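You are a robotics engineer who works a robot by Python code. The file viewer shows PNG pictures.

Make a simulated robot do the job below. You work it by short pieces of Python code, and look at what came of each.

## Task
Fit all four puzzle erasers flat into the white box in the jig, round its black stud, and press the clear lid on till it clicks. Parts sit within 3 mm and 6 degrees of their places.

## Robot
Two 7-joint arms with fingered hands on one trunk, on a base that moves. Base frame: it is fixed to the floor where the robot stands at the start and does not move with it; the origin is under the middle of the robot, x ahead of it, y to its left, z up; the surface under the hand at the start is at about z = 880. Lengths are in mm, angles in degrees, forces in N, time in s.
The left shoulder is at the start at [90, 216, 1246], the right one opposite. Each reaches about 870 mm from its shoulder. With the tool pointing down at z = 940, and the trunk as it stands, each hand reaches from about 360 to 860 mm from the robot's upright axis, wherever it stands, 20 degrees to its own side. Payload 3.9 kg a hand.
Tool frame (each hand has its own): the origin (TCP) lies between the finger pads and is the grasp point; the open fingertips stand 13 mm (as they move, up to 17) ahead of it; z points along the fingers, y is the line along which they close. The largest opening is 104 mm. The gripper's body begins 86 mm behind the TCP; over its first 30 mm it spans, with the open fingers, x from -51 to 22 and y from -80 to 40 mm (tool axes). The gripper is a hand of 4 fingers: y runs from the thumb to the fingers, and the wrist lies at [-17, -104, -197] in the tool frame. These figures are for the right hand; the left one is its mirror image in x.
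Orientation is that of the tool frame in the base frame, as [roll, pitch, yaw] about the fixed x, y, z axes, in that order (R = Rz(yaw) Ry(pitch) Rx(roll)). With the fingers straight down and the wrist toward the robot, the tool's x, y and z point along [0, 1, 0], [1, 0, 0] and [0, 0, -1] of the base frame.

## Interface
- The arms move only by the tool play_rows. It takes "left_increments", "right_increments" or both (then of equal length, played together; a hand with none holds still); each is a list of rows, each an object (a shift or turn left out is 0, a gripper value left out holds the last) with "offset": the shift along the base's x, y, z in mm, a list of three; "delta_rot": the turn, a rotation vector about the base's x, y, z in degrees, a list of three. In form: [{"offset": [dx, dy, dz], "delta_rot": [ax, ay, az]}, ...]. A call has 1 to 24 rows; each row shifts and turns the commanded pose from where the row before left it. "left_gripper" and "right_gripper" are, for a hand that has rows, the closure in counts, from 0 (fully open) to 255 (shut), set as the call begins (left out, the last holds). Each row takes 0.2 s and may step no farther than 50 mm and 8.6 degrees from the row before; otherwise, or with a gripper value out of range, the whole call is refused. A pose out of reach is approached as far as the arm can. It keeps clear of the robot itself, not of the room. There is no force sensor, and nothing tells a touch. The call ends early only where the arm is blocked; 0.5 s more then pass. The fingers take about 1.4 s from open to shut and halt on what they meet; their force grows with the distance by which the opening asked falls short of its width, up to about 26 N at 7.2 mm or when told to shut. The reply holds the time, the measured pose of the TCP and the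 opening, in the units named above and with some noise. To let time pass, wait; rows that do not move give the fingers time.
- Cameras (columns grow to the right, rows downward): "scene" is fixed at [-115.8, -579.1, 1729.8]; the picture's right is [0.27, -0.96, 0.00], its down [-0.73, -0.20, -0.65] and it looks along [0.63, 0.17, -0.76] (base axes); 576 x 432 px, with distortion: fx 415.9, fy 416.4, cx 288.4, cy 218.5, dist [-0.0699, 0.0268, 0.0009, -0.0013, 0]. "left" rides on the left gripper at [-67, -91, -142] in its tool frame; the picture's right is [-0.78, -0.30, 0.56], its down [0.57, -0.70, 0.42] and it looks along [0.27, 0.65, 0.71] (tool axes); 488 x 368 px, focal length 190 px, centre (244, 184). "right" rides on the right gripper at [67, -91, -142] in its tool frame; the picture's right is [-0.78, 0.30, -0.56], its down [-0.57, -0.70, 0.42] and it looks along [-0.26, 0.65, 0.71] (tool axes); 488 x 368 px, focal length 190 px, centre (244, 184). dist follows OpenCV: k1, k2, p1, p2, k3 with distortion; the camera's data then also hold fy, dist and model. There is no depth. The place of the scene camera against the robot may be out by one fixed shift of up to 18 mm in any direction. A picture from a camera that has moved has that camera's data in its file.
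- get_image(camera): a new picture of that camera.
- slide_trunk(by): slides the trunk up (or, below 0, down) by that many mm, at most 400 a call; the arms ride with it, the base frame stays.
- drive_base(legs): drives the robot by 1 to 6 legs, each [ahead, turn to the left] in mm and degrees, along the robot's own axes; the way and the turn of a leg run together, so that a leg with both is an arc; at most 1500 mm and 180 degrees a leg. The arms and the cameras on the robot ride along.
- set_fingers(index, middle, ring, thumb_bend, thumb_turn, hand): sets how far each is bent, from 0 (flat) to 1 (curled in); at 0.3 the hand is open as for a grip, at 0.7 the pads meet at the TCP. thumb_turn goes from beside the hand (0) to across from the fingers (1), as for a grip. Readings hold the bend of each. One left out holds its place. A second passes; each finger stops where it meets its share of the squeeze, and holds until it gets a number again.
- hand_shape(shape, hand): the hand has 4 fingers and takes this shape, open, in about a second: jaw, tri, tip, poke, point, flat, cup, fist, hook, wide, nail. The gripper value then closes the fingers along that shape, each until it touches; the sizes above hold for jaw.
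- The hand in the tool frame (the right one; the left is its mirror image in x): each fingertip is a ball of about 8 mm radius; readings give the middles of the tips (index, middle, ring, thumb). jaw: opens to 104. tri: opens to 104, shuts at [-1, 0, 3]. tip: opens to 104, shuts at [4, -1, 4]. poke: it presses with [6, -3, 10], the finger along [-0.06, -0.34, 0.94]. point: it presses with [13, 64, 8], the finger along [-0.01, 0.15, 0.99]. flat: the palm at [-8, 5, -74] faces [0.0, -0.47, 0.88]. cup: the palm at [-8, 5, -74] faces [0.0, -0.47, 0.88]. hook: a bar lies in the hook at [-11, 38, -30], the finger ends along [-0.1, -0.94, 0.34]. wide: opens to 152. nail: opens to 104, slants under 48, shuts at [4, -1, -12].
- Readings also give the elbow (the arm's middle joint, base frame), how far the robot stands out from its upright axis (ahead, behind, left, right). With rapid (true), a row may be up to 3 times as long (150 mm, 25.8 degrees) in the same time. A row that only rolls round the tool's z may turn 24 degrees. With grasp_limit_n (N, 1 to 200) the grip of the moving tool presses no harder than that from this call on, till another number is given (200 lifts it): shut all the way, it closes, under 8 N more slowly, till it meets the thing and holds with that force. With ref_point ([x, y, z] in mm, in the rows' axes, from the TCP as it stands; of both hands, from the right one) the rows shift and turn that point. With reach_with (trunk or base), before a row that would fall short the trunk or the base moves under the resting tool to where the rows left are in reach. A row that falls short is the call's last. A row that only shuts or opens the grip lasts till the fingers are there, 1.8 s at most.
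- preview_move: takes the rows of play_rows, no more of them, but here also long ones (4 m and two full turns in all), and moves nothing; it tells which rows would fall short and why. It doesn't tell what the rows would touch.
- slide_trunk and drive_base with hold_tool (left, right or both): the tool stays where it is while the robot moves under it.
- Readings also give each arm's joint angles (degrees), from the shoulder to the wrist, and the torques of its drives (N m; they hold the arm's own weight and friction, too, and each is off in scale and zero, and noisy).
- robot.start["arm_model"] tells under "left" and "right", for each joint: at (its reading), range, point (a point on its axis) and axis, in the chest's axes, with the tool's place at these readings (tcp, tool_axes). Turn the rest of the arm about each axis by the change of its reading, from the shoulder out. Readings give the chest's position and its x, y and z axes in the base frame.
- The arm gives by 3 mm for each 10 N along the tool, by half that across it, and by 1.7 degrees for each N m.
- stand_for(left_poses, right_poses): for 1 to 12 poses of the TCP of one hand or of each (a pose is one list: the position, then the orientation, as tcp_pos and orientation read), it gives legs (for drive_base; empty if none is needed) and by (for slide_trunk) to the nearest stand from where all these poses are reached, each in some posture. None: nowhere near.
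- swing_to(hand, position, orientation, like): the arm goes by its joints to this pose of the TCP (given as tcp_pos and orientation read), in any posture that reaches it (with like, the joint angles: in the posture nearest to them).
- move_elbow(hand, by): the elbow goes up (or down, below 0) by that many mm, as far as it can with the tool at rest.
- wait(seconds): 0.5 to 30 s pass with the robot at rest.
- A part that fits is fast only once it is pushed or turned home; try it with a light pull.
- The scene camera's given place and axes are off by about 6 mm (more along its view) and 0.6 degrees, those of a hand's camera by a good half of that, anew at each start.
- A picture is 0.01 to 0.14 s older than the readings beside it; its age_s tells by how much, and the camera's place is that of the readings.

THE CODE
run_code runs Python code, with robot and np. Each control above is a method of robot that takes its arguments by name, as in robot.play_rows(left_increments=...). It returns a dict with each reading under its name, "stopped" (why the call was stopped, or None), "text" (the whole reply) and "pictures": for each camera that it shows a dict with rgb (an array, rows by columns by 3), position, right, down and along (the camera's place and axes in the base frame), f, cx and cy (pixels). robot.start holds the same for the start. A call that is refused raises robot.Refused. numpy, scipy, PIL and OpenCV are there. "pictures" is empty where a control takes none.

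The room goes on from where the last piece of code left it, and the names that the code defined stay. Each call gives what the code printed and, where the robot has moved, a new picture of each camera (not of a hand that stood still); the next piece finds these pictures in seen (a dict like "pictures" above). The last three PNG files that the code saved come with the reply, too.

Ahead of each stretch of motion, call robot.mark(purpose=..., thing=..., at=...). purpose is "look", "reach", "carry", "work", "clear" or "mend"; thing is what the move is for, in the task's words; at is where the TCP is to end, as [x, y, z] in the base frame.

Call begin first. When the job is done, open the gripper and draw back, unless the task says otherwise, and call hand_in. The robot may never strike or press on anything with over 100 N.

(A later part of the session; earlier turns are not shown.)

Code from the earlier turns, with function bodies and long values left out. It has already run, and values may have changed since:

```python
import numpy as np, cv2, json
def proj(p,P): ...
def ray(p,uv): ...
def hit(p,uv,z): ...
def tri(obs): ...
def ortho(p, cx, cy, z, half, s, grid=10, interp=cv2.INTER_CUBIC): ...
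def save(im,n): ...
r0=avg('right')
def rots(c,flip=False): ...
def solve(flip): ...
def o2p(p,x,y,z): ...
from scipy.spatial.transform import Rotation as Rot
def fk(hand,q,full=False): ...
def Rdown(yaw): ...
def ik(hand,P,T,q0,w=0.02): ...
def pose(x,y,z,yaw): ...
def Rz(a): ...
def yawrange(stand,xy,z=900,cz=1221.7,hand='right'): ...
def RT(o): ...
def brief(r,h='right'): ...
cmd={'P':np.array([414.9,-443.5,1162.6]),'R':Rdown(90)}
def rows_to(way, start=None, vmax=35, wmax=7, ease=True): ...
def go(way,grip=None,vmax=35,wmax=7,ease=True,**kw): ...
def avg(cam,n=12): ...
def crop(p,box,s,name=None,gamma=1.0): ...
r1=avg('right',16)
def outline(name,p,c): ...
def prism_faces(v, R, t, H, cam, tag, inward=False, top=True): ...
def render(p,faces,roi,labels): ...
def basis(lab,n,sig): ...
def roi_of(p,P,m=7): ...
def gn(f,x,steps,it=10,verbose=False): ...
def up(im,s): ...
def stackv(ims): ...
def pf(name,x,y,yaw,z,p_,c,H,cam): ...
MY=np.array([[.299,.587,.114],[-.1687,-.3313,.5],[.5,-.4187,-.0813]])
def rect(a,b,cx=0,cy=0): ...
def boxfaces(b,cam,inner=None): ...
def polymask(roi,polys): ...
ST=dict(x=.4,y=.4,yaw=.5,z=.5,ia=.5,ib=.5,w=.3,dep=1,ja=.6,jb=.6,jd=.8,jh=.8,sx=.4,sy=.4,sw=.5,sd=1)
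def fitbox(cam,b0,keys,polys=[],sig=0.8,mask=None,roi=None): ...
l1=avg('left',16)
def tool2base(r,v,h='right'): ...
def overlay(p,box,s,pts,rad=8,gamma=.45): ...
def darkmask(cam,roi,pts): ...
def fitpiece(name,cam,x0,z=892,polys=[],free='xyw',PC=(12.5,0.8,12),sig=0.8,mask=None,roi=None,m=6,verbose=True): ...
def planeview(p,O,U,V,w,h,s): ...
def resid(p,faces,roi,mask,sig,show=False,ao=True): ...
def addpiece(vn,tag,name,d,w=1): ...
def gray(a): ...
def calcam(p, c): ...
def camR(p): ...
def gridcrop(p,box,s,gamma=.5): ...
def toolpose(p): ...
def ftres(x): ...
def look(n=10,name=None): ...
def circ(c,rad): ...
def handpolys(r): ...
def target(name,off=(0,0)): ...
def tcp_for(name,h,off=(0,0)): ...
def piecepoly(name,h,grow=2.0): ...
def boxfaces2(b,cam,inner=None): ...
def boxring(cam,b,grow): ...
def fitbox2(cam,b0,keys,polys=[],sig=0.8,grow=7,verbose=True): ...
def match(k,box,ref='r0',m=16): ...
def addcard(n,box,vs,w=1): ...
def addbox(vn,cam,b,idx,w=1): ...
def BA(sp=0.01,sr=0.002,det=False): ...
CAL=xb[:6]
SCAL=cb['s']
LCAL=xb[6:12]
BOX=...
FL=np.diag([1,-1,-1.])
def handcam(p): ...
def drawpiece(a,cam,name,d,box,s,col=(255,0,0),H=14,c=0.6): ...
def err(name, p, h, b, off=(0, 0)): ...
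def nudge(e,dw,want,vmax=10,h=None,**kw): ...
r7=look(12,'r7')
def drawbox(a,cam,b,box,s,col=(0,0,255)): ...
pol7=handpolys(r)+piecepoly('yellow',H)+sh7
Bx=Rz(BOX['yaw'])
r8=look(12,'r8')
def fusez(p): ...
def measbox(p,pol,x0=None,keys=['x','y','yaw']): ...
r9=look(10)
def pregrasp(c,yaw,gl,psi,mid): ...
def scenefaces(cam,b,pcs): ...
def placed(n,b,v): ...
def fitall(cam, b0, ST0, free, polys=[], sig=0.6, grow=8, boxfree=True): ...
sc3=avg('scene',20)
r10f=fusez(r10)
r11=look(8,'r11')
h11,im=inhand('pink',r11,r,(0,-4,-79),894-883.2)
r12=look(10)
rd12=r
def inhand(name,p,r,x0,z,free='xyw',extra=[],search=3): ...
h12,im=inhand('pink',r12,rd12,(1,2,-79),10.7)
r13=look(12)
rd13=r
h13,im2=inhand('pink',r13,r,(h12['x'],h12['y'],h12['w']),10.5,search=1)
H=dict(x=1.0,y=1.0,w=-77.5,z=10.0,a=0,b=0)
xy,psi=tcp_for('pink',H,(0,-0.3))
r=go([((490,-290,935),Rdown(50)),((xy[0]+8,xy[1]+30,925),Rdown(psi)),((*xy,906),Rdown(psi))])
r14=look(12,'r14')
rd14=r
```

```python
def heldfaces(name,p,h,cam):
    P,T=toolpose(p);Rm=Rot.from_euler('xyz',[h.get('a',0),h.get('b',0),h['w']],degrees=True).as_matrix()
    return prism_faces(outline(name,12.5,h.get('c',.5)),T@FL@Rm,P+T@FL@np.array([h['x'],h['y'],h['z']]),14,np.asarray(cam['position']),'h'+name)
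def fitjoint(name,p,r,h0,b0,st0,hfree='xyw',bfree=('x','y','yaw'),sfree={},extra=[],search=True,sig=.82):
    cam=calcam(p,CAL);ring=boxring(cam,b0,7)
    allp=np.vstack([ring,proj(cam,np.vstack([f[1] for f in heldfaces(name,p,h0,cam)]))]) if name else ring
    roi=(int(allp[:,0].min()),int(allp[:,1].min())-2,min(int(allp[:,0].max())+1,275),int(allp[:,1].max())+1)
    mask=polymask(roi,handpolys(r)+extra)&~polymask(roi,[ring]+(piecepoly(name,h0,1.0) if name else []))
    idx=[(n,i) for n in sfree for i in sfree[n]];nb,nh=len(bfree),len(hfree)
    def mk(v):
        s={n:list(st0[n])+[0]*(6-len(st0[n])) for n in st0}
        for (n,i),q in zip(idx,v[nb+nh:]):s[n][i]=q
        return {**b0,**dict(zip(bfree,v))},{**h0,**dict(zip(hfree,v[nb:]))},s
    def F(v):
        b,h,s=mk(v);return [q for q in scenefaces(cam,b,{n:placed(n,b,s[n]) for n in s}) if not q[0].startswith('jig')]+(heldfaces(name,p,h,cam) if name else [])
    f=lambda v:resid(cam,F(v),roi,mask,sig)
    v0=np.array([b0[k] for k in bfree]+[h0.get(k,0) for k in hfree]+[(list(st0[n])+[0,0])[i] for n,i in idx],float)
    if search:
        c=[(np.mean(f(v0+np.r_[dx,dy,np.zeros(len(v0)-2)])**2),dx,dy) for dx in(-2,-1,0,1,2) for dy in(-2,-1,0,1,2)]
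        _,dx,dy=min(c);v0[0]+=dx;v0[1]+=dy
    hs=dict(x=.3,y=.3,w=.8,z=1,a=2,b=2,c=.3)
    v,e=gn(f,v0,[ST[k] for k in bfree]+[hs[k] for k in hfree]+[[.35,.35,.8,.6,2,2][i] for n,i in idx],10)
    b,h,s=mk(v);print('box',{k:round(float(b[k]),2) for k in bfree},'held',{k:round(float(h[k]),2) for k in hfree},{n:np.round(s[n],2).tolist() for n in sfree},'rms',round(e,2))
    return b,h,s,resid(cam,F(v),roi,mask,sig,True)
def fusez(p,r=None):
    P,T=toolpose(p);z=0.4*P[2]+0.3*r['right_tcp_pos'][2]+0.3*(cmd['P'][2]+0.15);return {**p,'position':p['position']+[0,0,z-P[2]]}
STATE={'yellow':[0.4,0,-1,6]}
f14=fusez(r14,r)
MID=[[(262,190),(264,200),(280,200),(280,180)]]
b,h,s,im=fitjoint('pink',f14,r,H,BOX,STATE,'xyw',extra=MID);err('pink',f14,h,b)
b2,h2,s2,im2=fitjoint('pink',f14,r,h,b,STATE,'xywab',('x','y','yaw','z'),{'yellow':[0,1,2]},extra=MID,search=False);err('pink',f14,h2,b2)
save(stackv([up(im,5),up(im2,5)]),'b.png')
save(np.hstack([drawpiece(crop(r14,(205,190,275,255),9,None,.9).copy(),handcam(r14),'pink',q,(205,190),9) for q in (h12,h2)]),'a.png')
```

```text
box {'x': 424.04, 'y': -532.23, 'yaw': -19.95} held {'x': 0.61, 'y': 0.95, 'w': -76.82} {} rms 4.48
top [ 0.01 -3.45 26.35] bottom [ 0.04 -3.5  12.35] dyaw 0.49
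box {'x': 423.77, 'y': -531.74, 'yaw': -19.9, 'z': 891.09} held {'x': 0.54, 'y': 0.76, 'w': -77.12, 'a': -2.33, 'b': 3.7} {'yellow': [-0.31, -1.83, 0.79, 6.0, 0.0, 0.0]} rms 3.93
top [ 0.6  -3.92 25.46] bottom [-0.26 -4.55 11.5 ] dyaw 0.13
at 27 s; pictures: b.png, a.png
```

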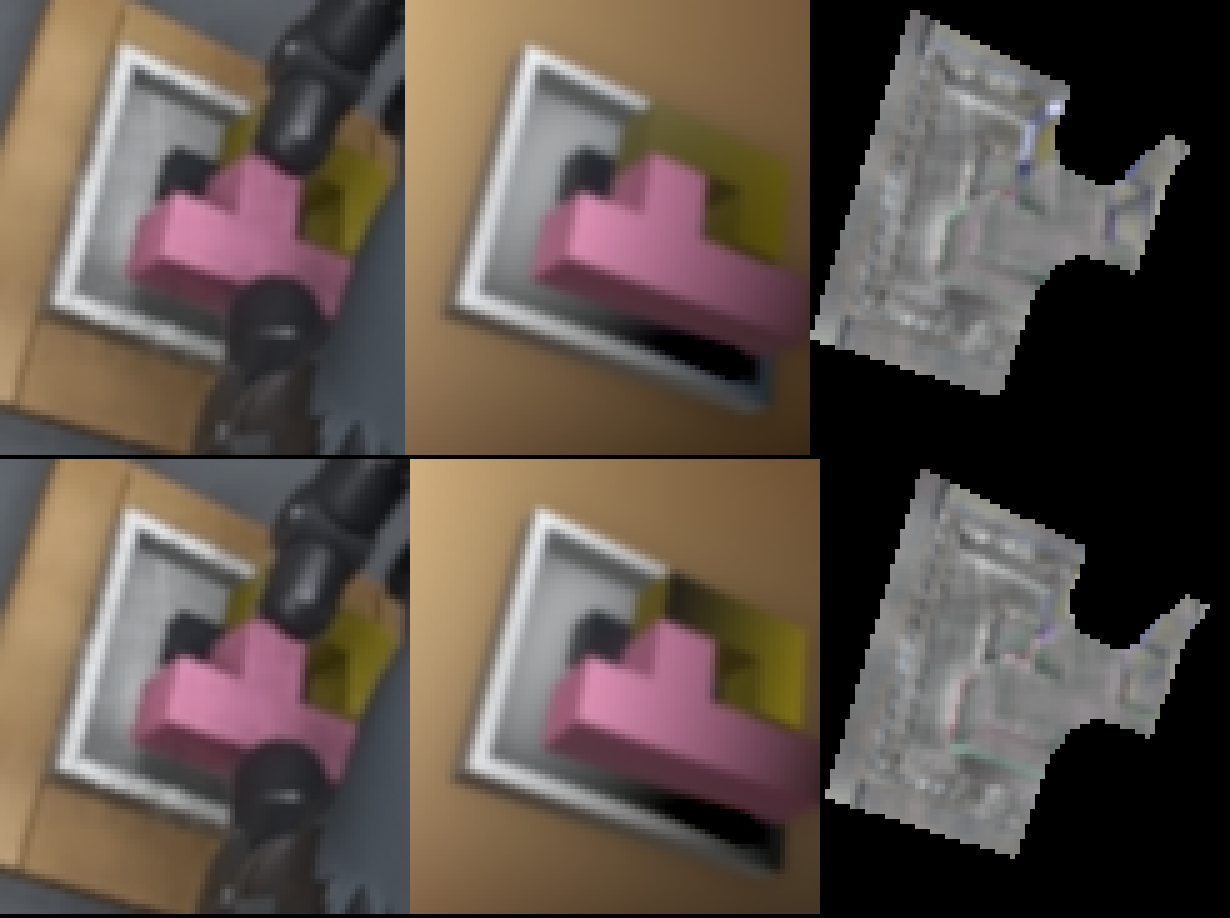

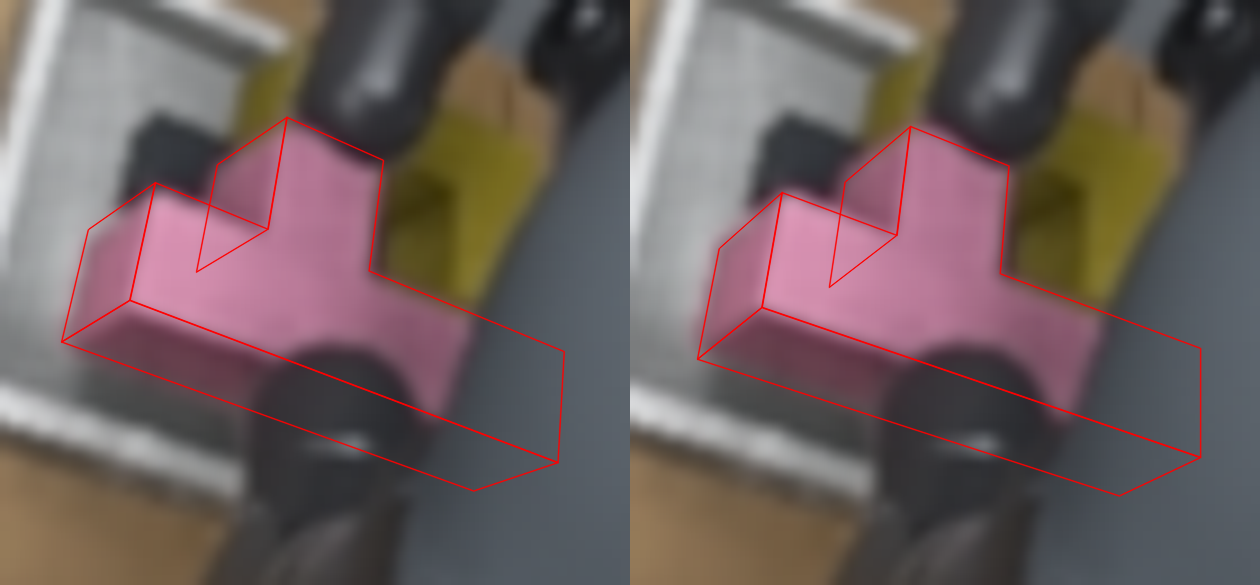

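```python
def lin(p,g): return {**p,'rgb':255*(np.clip(np.asarray(p['rgb'],np.float32),0,255)/255)**g}
def proj_rms(im):
    w=im.shape[1]//3;return im
for g in [1,1.6,2.2]:
    print('gamma',g)
    d,_=fitpiece('yellow',lin(calcam(r1,CAL),g),(430,-428.8,27.5),z=894,free='xywpcs',PC=(12.5,.6,14))
    d,_=fitpiece('pink',lin(calcam(r0,CAL),g),(517,-191.3,-31.4),z=894,free='xywpcs',PC=(12.5,.6,14))
    d,_=fitpiece('pink',lin(calcam(l1,LCAL),g),(517,-191.3,-31.4),z=894,free='xywpcs',PC=(12.5,.6,14),sig=.4)
    d,_=fitpiece('pink',lin(calcam(r10f,CAL),g),(518.3,-191.3,-31.4),z=894,free='xywpcs',PC=(12.5,.6,14),polys=handpolys({'right_fingertips':[[9.4,24.4,-11.3]]*3+[[0.8,-26.7,-13.0]]}))
    fitbox2(lin(calcam(r7,CAL),g),{**BOX,'x':424.2,'y':-532.1},['x','y','yaw','ib','w','dep','jd'],pol7)
save(ortho(calcam(l1,LCAL),517,-191,894,32,14,5),'a.png')
save(gridcrop(r9,(185,155,225,195),22,1),'b.png')
```

```text
gamma 1
yellow {'x': 430.3, 'y': -429.22, 'w': 27.65, 'p': 12.52, 'c': 0.38, 's': 0.74} rms 1.69
pink {'x': 516.58, 'y': -191.01, 'w': -31.32, 'p': 12.5, 'c': 0.46, 's': 0.77} rms 2.22
pink {'x': 517.25, 'y': -191.36, 'w': -31.43, 'p': 12.5, 'c': 1.21, 's': 0.34} rms 2.73
pink {'x': 518.37, 'y': -191.33, 'w': -31.54, 'p': 12.44, 'c': 0.29, 's': 0.71} rms 2.72
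{'x': 424.47, 'y': -531.83, 'yaw': -19.89, 'ib': 63.68, 'w': 3.28, 'dep': 8.83, 'jd': 8.48} sig 0.83 rms 4.28
gamma 1.6
yellow {'x': 430.32, 'y': -429.17, 'w': 27.7, 'p': 12.54, 'c': 0.72, 's': 0.72} rms 1.38
pink {'x': 516.53, 'y': -190.85, 'w': -31.35, 'p': 12.42, 'c': 0.71, 's': 0.76} rms 1.88
pink {'x': 517.25, 'y': -191.33, 'w': -31.36, 'p': 12.48, 'c': 1.3, 's': 0.19} rms 2.67
pink {'x': 518.32, 'y': -191.27, 'w': -31.54, 'p': 12.39, 'c': 0.5, 's': 0.72} rms 1.88
{'x': 424.33, 'y': -531.75, 'yaw': -19.94, 'ib': 64.07, 'w': 2.95, 'dep': 9.91, 'jd': 9.07} sig 0.83 rms 5.13
gamma 2.2
yellow {'x': 430.28, 'y': -429.11, 'w': 27.5, 'p': 12.54, 'c': 1.04, 's': 0.68} rms 1.21
pink {'x': 516.61, 'y': -190.84, 'w': -31.46, 'p': 12.47, 'c': 1.15, 's': 0.71} rms 1.47
pink {'x': 517.2, 'y': -191.33, 'w': -31.37, 'p': 12.47, 'c': 1.36, 's': 0.16} rms 2.49
pink {'x': 518.32, 'y': -191.37, 'w': -31.38, 'p': 12.45, 'c': 0.7, 's': 0.69} rms 1.27
{'x': 424.28, 'y': -531.7, 'yaw': -19.97, 'ib': 64.21, 'w': 2.76, 'dep': 11.06, 'jd': 10.14} sig 0.78 rms 5.48
at 27 s; pictures: a.png, b.png
```

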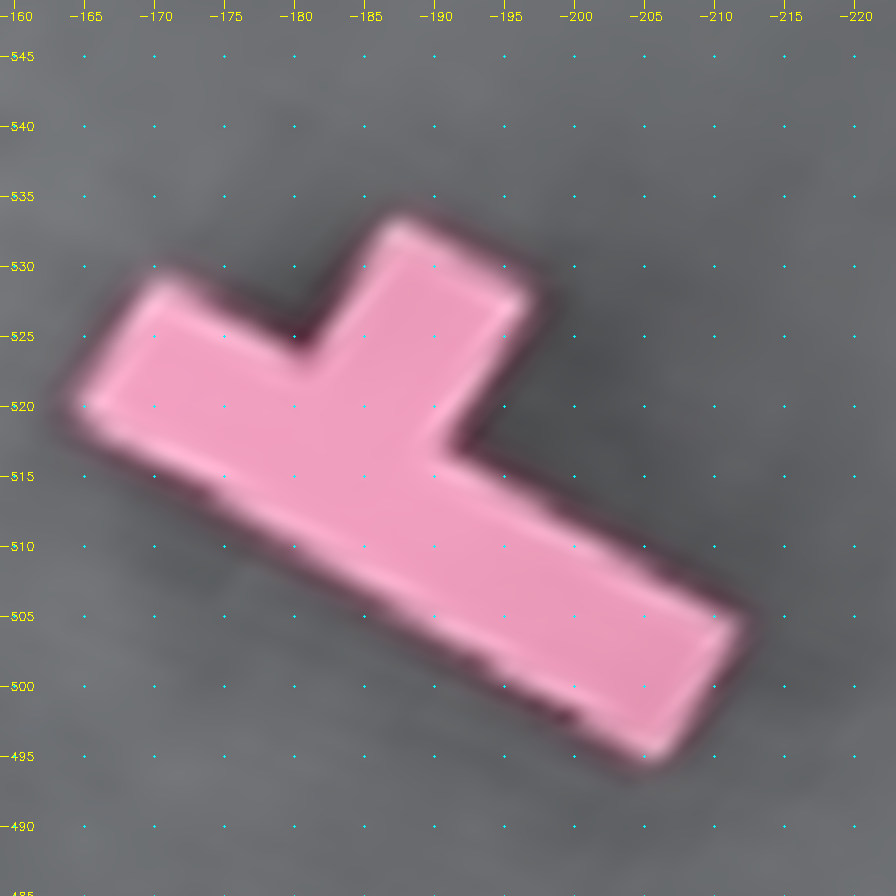

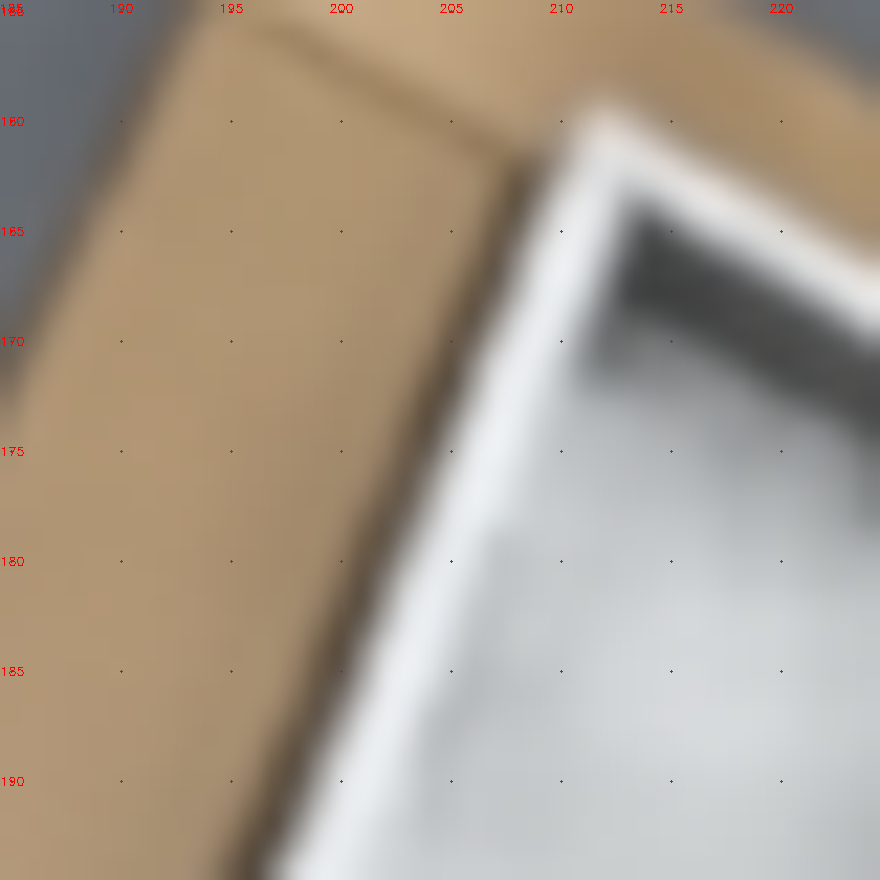

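```python
_res0=resid
def resid(p,faces,roi,mask,sig,show=False,ao=True):
    if '_lin' not in p or p['_lin'][0] is not p['rgb']:
        p['_lin']=(p['rgb'],255*(np.clip(np.asarray(p['rgb'],np.float32),0,255)/255)**2.1)
    o=_res0({**p,'rgb':p['_lin'][1]},faces,roi,mask,sig,show,ao)
    if show:
        w=o.shape[1]//3;o[:,:2*w]=(255*(o[:,:2*w]/255.)**(1/2.1)).astype(np.uint8)
    return o
_outl0=outline
def outline(name,p,c): return _outl0(name,p,1.1 if c in(.5,.6) else c)
BOX.update(w=2.8,ia=51.2,ib=63.7,z=890.6,dep=9,jd=8.5,sw=10.6)
STATE={'yellow':[0,-0.8,0,6.0]}
b,h,s,im=fitjoint('pink',f14,r,{**H,'z':10.3},{**BOX,'x':424,'y':-532},STATE,'xyw',('x','y','yaw','z','w','dep','jd','sw','sd'),{'yellow':[0,1,2]},extra=MID,sig=.75);err('pink',f14,h,b)
b2,h2,s2,im2=fitjoint('pink',f14,r,h,b,s,'xywab',('x','y','yaw'),{},extra=MID,search=False,sig=.75);err('pink',f14,h2,b2)
h12,_=inhand('pink',r12,rd12,(1,1,-77.7),10.7,search=0)
h13,_=inhand('pink',r13,rd13,(1,1,-77.7),10.4,search=0)
h13,_=inhand('pink',r13,rd13,(1,1,-77.7),10.4,'xywab',search=0)
save(stackv([up(im,5),up(im2,5)]),'b.png')
for p_,x0 in [(r7,(424.2,-532)),(r8,(421.7,-532.7)),(r9,(421.9,-532.2))]:
    fitbox2(calcam(p_,CAL),{**BOX,'x':x0[0],'y':x0[1]},['x','y','yaw','z','w','dep','jd'],pol7);print(toolpose(p_)[0].round(2))
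```

```text
box {'x': 424.28, 'y': -532.67, 'yaw': -19.89, 'z': 889.58, 'w': 2.97, 'dep': 6.43, 'jd': 9.61, 'sw': 10.48, 'sd': 0.0} held {'x': 0.93, 'y': 1.16, 'w': -76.71} {'yellow': [0.66, -1.69, 0.88, 6.0, 0.0, 0.0]} rms 3.95
top [-0.5  -2.74 27.27] bottom [-0.46 -2.8  13.27] dyaw 0.54
box {'x': 424.26, 'y': -532.68, 'yaw': -19.92} held {'x': 0.76, 'y': 0.78, 'w': -77.22, 'a': -3.69, 'b': 3.08} {} rms 3.82
top [-0.15 -2.98 27.27] bottom [-0.87 -3.94 13.32] dyaw 0.05
pink {'x': 1.17, 'y': 1.12, 'w': -77.81} rms 1.37
pink {'x': 1.12, 'y': 1.39, 'w': -77.08} rms 2.15
pink {'x': 1.13, 'y': 1.08, 'w': -76.5, 'a': -0.56, 'b': -0.84} rms 2.15
{'x': 424.09, 'y': -532.46, 'yaw': -19.92, 'z': 891.5, 'w': 2.79, 'dep': 10.23, 'jd': 9.71} sig 0.79 rms 5.46
[ 437.27 -550.27  896.08]
{'x': 421.8, 'y': -532.68, 'yaw': -20.0, 'z': 890.24, 'w': 2.77, 'dep': 10.45, 'jd': 9.31} sig 0.81 rms 4.78
[ 436.29 -550.99  887.58]
{'x': 422.14, 'y': -532.1, 'yaw': -19.97, 'z': 890.26, 'w': 2.77, 'dep': 11.37, 'jd': 10.37} sig 0.79 rms 4.8
[ 435.93 -551.28  887.82]
at 27 s; pictures: b.png
```

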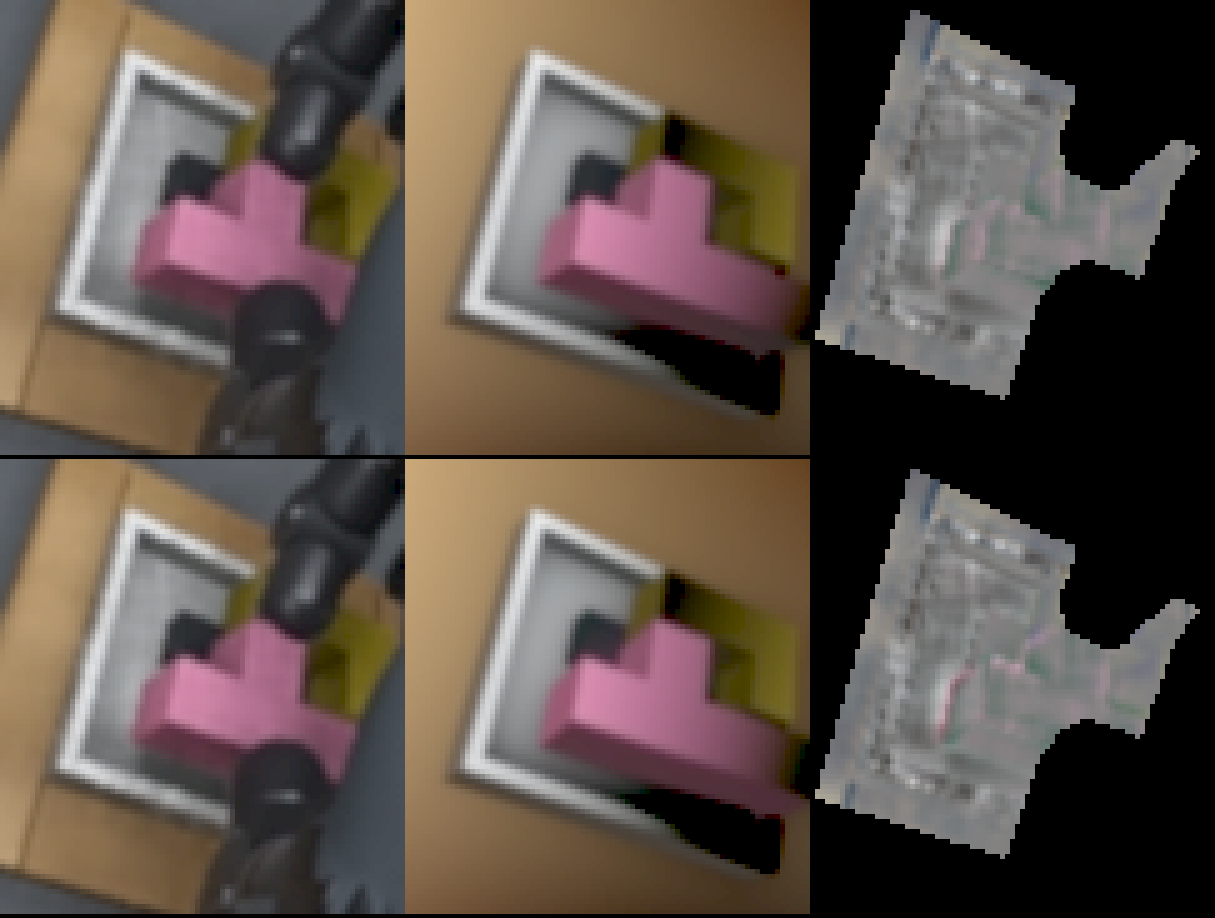

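```python
BOX.update(z=890.3,dep=8.5,w=2.85,jd=9.3,sw=10.5)
H=dict(x=1.0,y=1.2,w=-77.0,z=10.3,a=0,b=0)
STATE={'yellow':[0.5,-1.3,0.3,6.3]}
b,h,s,im=fitjoint('pink',f14,rd14,H,{**BOX,'x':424,'y':-532},STATE,'',extra=MID,sig=.75);e,dw=err('pink',f14,H,b)
r=nudge(e,dw,(0.1,-0.4,2.5),vmax=6)
r15=look(12,'r15');rd15=r;f15=fusez(r15,r)
b,h,s,im=fitjoint('pink',f15,r,H,BOX,STATE,'xyw',extra=MID,sig=.75);err('pink',f15,h,b);e,dw=err('pink',f15,H,b)
save(up(im,5),'b.png')
a=crop(r15,(190,165,280,265),10,None,.8).copy()
drawpiece(a,handcam(r15),'pink',H,(190,165),10);drawbox(a,calcam(f15,CAL),b,(190,165),10);save(a,'a.png')
```

```text
box {'x': 423.98, 'y': -532.29, 'yaw': -19.98} held {} {} rms 4.13
top [-0.12 -2.94 26.55] bottom [-0.08 -3.   12.55] dyaw 0.35
t 27.3 stopped None pos [414.8, -522.2, 895.4] ori [179.8, 0.1, 57.4] open 18.8 tips [[9.6, 14.6, -12.4], [-10.7, -2.5, -55.3], [-30.5, -5.0, -61.9], [2.5, -20.0, -12.9]] elbow [-30.6, -478.7, 1126.1] q [-35.7, 63.5, 13.0, 122.2, 30.9, -58.0, 56.5] chest [0.7, 0.4, 1224.2]
tool [ 414.55 -524.06  895.37] [179.84   0.27  57.42] cmd [ 414.64 -521.94  895.95]
box {'x': 423.39, 'y': -532.56, 'yaw': -20.13} held {'x': 1.8, 'y': 1.92, 'w': -80.21} {} rms 3.75
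top [-0.22  0.91 15.58] bottom [-0.2   0.84  1.58] dyaw -2.66
top [ 0.31 -0.02 15.59] bottom [ 0.33 -0.1   1.59] dyaw 0.55
at 27 s; pictures: scene, right, b.png, a.png
```

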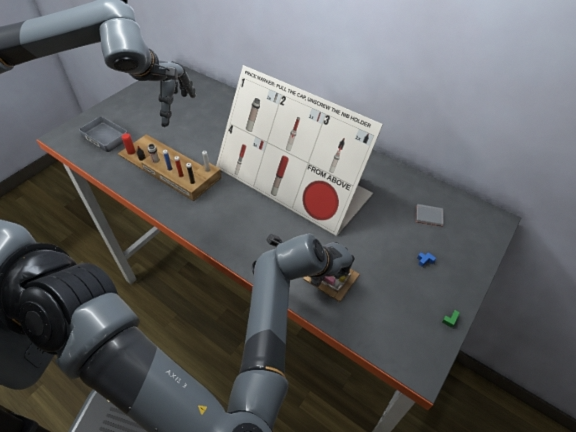

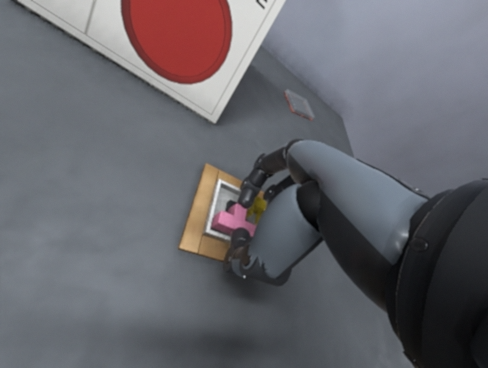

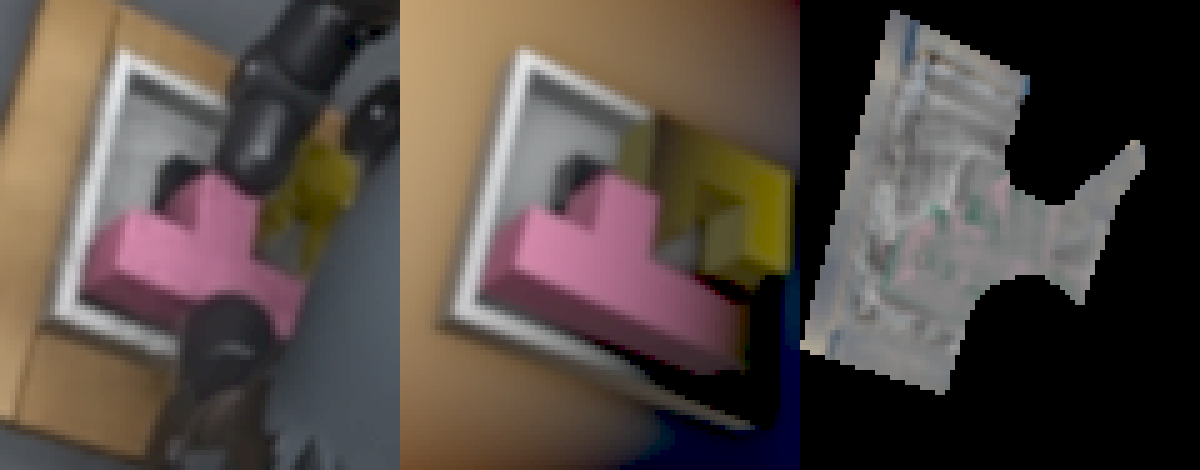

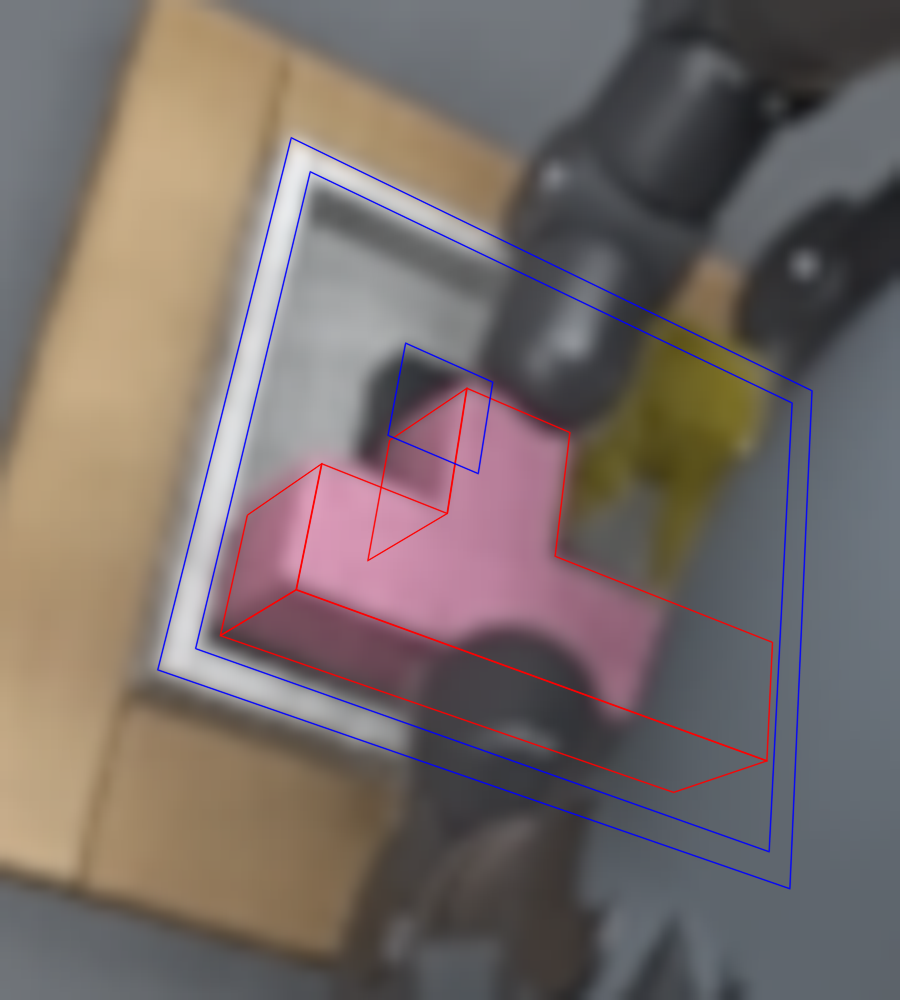

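```python
def cr(p):
    I=np.asarray(p['rgb'],np.float32);Y=I@MY.T;v=Y[...,2]/(Y[...,0]+10);return {'rgb':np.clip(np.stack([v*900]*3,-1),0,255)}
bx=(205,190,265,245)
top=[drawpiece(crop(p,bx,7,None,.9).copy(),handcam(p),'pink',H,bx[:2],7,c=1.1) for p in (r13,r14,r15)]
bot=[drawpiece(crop(cr(p),bx,7,None,1).copy(),handcam(p),'pink',H,bx[:2],7,c=1.1) for p in (r13,r14,r15)]
save(np.vstack([np.hstack(top),np.hstack(bot)]),'a.png')
save(np.hstack([gridcrop(p,(205,195,260,245),11,.9) for p in (r14,r15)]),'b.png')
```

```text
at 27 s; pictures: a.png, b.png
```

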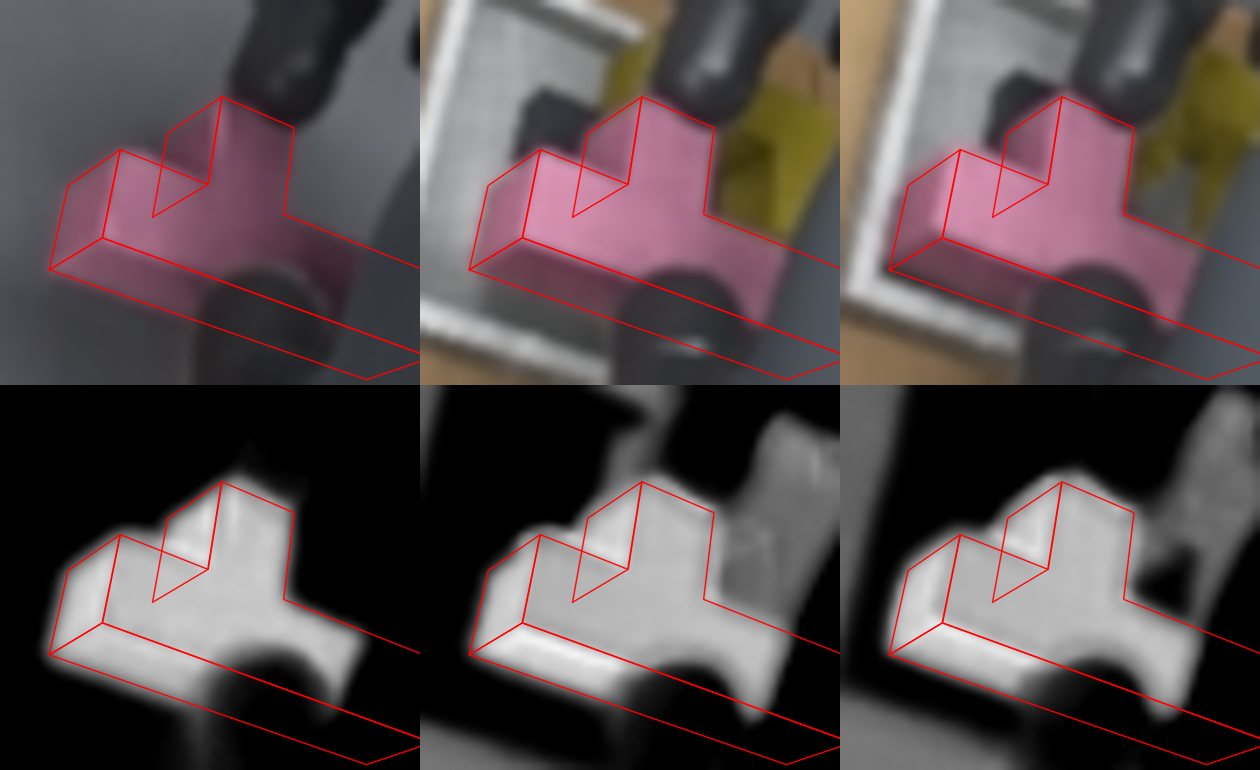

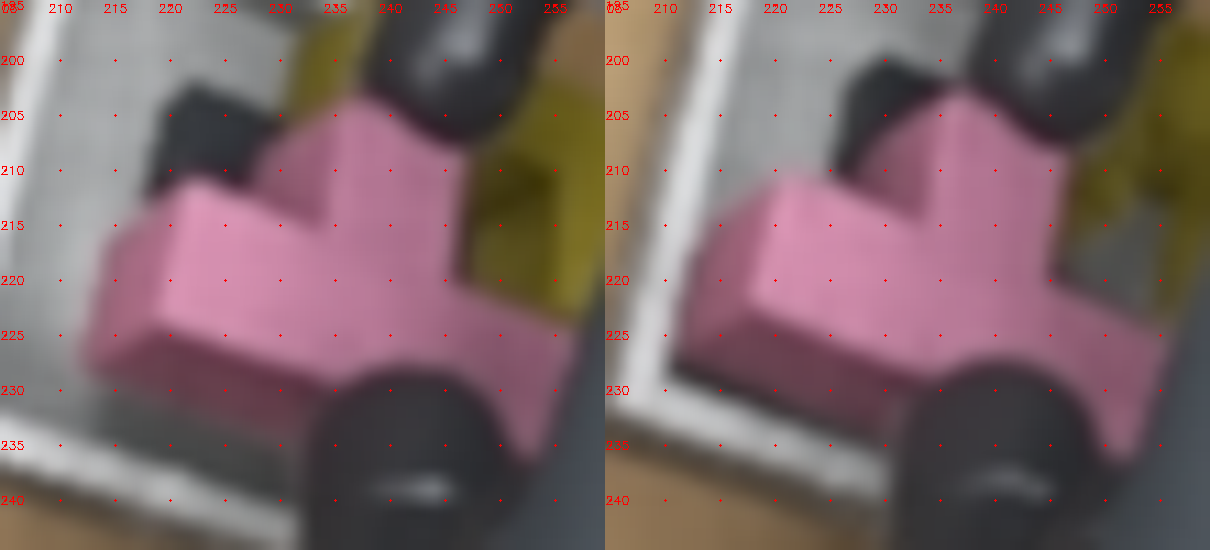

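```python
for f_,r_,h_ in [(f14,rd14,H),(f15,rd15,h)]:
    bq,hq,_,_=fitjoint('pink',f_,r_,h_,BOX,STATE,'xyw',extra=MID,sig=.75)
    bq,hq,_,_=fitjoint('pink',f_,r_,hq,bq,STATE,'xywab',extra=MID,sig=.75,search=False);err('pink',f_,hq,bq)
print(rd14['right_joint torques'],rd15['right_joint torques'],rd14['right_bend'],rd15['right_bend'],rd13['right_bend'])
scx=avg('scene',16);crop(scx,(300,245,365,305),14,'a.png',.7)
```

```text
box {'x': 424.03, 'y': -532.25, 'yaw': -19.93} held {'x': 0.93, 'y': 1.22, 'w': -76.89} {} rms 4.13
box {'x': 424.07, 'y': -532.29, 'yaw': -19.84} held {'x': 0.75, 'y': 0.91, 'w': -77.06, 'a': -3.1, 'b': 2.29} {} rms 4.06
top [ 0.04 -3.24 26.55] bottom [-0.48 -4.06 12.58] dyaw 0.14
box {'x': 423.43, 'y': -532.58, 'yaw': -20.06} held {'x': 1.85, 'y': 1.82, 'w': -79.97} {} rms 3.75
box {'x': 423.45, 'y': -532.58, 'yaw': -20.02} held {'x': 1.6, 'y': 1.37, 'w': -80.11, 'a': -3.44, 'b': 1.81} {} rms 3.65
top [ 0.22  0.62 15.59] bottom [-0.24 -0.28  1.62] dyaw -2.67
[3.59, 8.23, 9.51, 4.36, -1.38, 0.48, 0.1] [2.86, 7.71, 9.51, 4.47, -1.31, 0.58, 0.1] [0.73, 0.99, 1.0, 0.5, 1.0] [0.73, 0.99, 1.0, 0.5, 1.0] [0.73, 0.99, 1.0, 0.5, 1.0]
at 27 s; pictures: a.png
```

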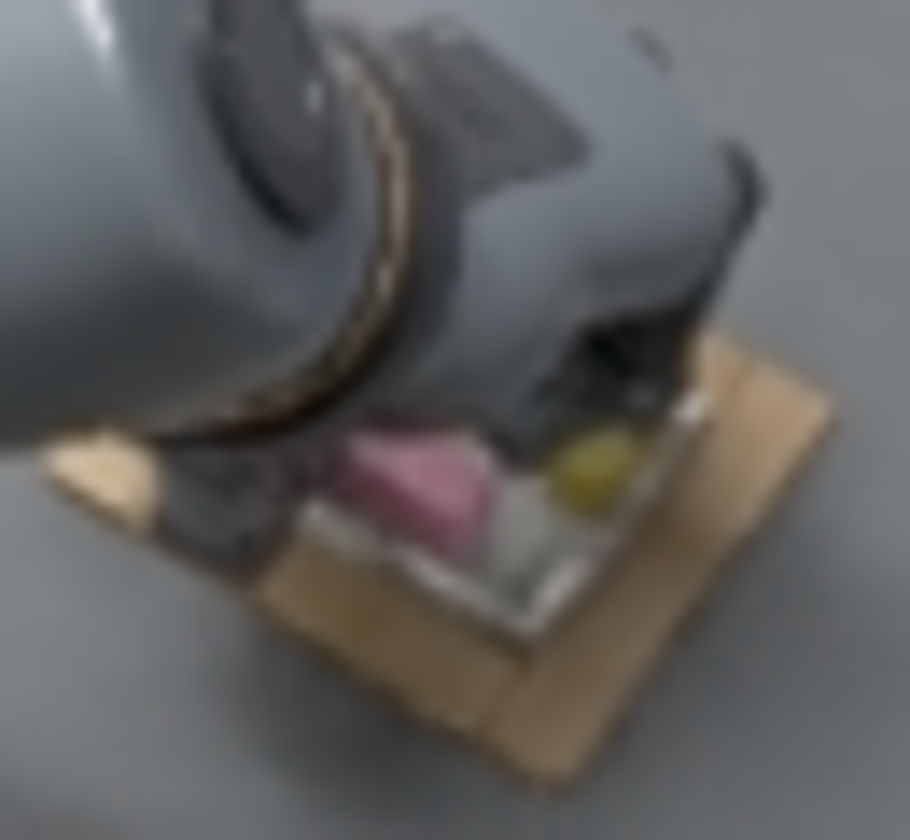

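```python
H=dict(x=1.78,y=1.7,w=-80.0,z=10.3,a=-1,b=0)
e,dw=err('pink',f15,H,bq)
d=Bx@(np.array([0.3,-0.4,1.3])-e);Rn=Rz(-dw)@cmd['R'];hp=FL@[H['x'],H['y'],0];P1=cmd['P']+d+cmd['R']@hp-Rn@hp
rows=rows_to([(P1,Rn)])+rows_to([(P1+[0,0,-3.5],Rn),(P1+Bx@[-0.7,0,-6.2],Rn)],start=(P1,Rn),vmax=2.2,ease=False)
r=robot.play_rows(right_increments=rows);cmd['P']=P1+Bx@[-0.7,0,-6.2];cmd['R']=Rn;brief(r)
r16=look(12,'r16');rd16=r;f16=fusez(r16,r)
b,h,s,im=fitjoint('pink',f16,r,H,BOX,STATE,'xyw',extra=MID+[[(205,222),(205,232),(232,243),(232,231)]],sig=.75);err('pink',f16,h,b)
a=crop(r16,(190,160,280,260),10,None,.8).copy()
drawpiece(a,handcam(r16),'pink',H,(190,160),10);drawbox(a,calcam(f16,CAL),b,(190,160),10);save(a,'a.png')
```

```text
top [-0.07  0.86 15.58] bottom [-0.05  0.55  1.59] dyaw -2.55
t 28.6 stopped None pos [414.5, -522.1, 890.4] ori [-180.0, -0.2, 59.7] open 19.0 tips [[9.6, 14.6, -12.4], [-10.7, -2.5, -55.3], [-30.5, -5.0, -61.9], [2.5, -20.0, -12.9]] elbow [-32.0, -480.0, 1122.9] q [-36.1, 63.6, 12.9, 121.3, 32.2, -55.6, 53.9] chest [0.5, 0.9, 1224.2]
tool [ 414.19 -524.06  890.75] [179.89   0.07  59.6 ] cmd [ 414.09 -522.69  889.46]
box {'x': 423.12, 'y': -533.7, 'yaw': -20.85} held {'x': 1.24, 'y': 1.23, 'w': -78.68} {} rms 4.45
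top [-0.3   1.03 10.3 ] bottom [-0.27  0.76 -3.7 ] dyaw 1.78
at 29 s; pictures: scene, right, a.png
```

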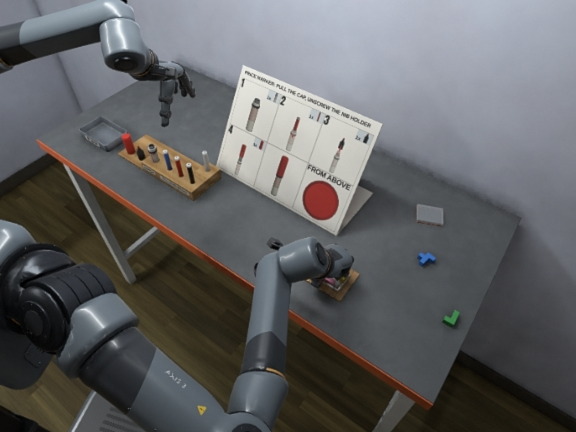

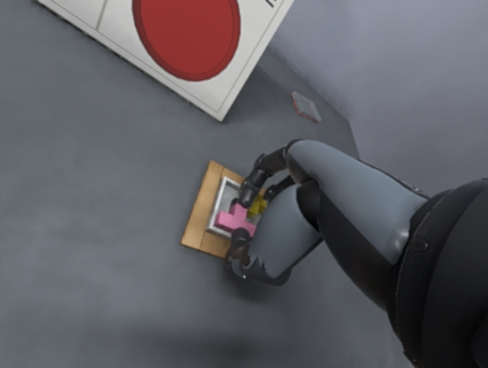

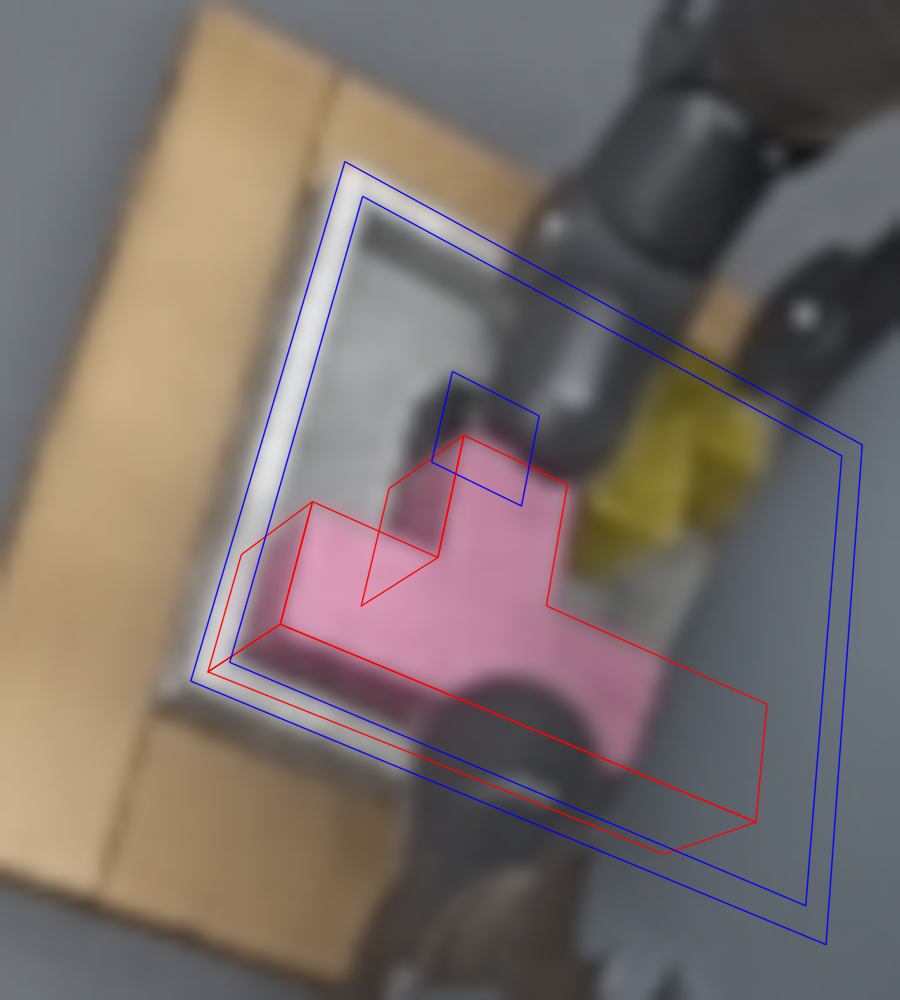

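```python
robot.mark(purpose='clear',thing='pink eraser',at=[float(v) for v in cmd['P']])
r=robot.play_rows(right_increments=[{'offset':[0,0,0]}],right_gripper=182);brief(r)
r17=look(10);rd17=r
save(np.hstack([crop(p,(195,165,280,255),7,None,.8) for p in (r16,r17)]),'a.png')
scc=calcam(sc3,SCAL)
bl,_=fitpiece('blue',scc,(533,-752,-30),z=894,free='xyw',PC=(12.5,.6,14),sig=.58)
gr,_=fitpiece('green',scc,(386,-818,-18),z=894,free='xyw',PC=(12.5,.6,14),sig=.58)
save(ortho(scc,680,-755,888,50,8,10),'b.png')
```

```text
t 30.1 stopped None pos [413.4, -521.9, 889.4] ori [-180.0, -0.1, 59.7] open 29.5 tips [[8.7, 21.7, -11.7], [-10.7, -2.5, -55.3], [-29.9, -4.4, -62.5], [3.0, -24.5, -13.0]] elbow [-32.0, -480.0, 1122.9] q [-35.9, 63.6, 12.7, 121.3, 32.1, -55.6, 54.0] chest [0.5, 0.9, 1224.2]
tool [ 413.88 -523.07  888.78] [-179.94   -0.11   59.6 ] cmd [ 414.09 -522.69  889.46]
blue {'x': 532.35, 'y': -743.53, 'w': -30.28} rms 1.39
green {'x': 391.07, 'y': -810.96, 'w': -18.17} rms 1.58
at 30 s; pictures: scene, right, a.png, b.png
```

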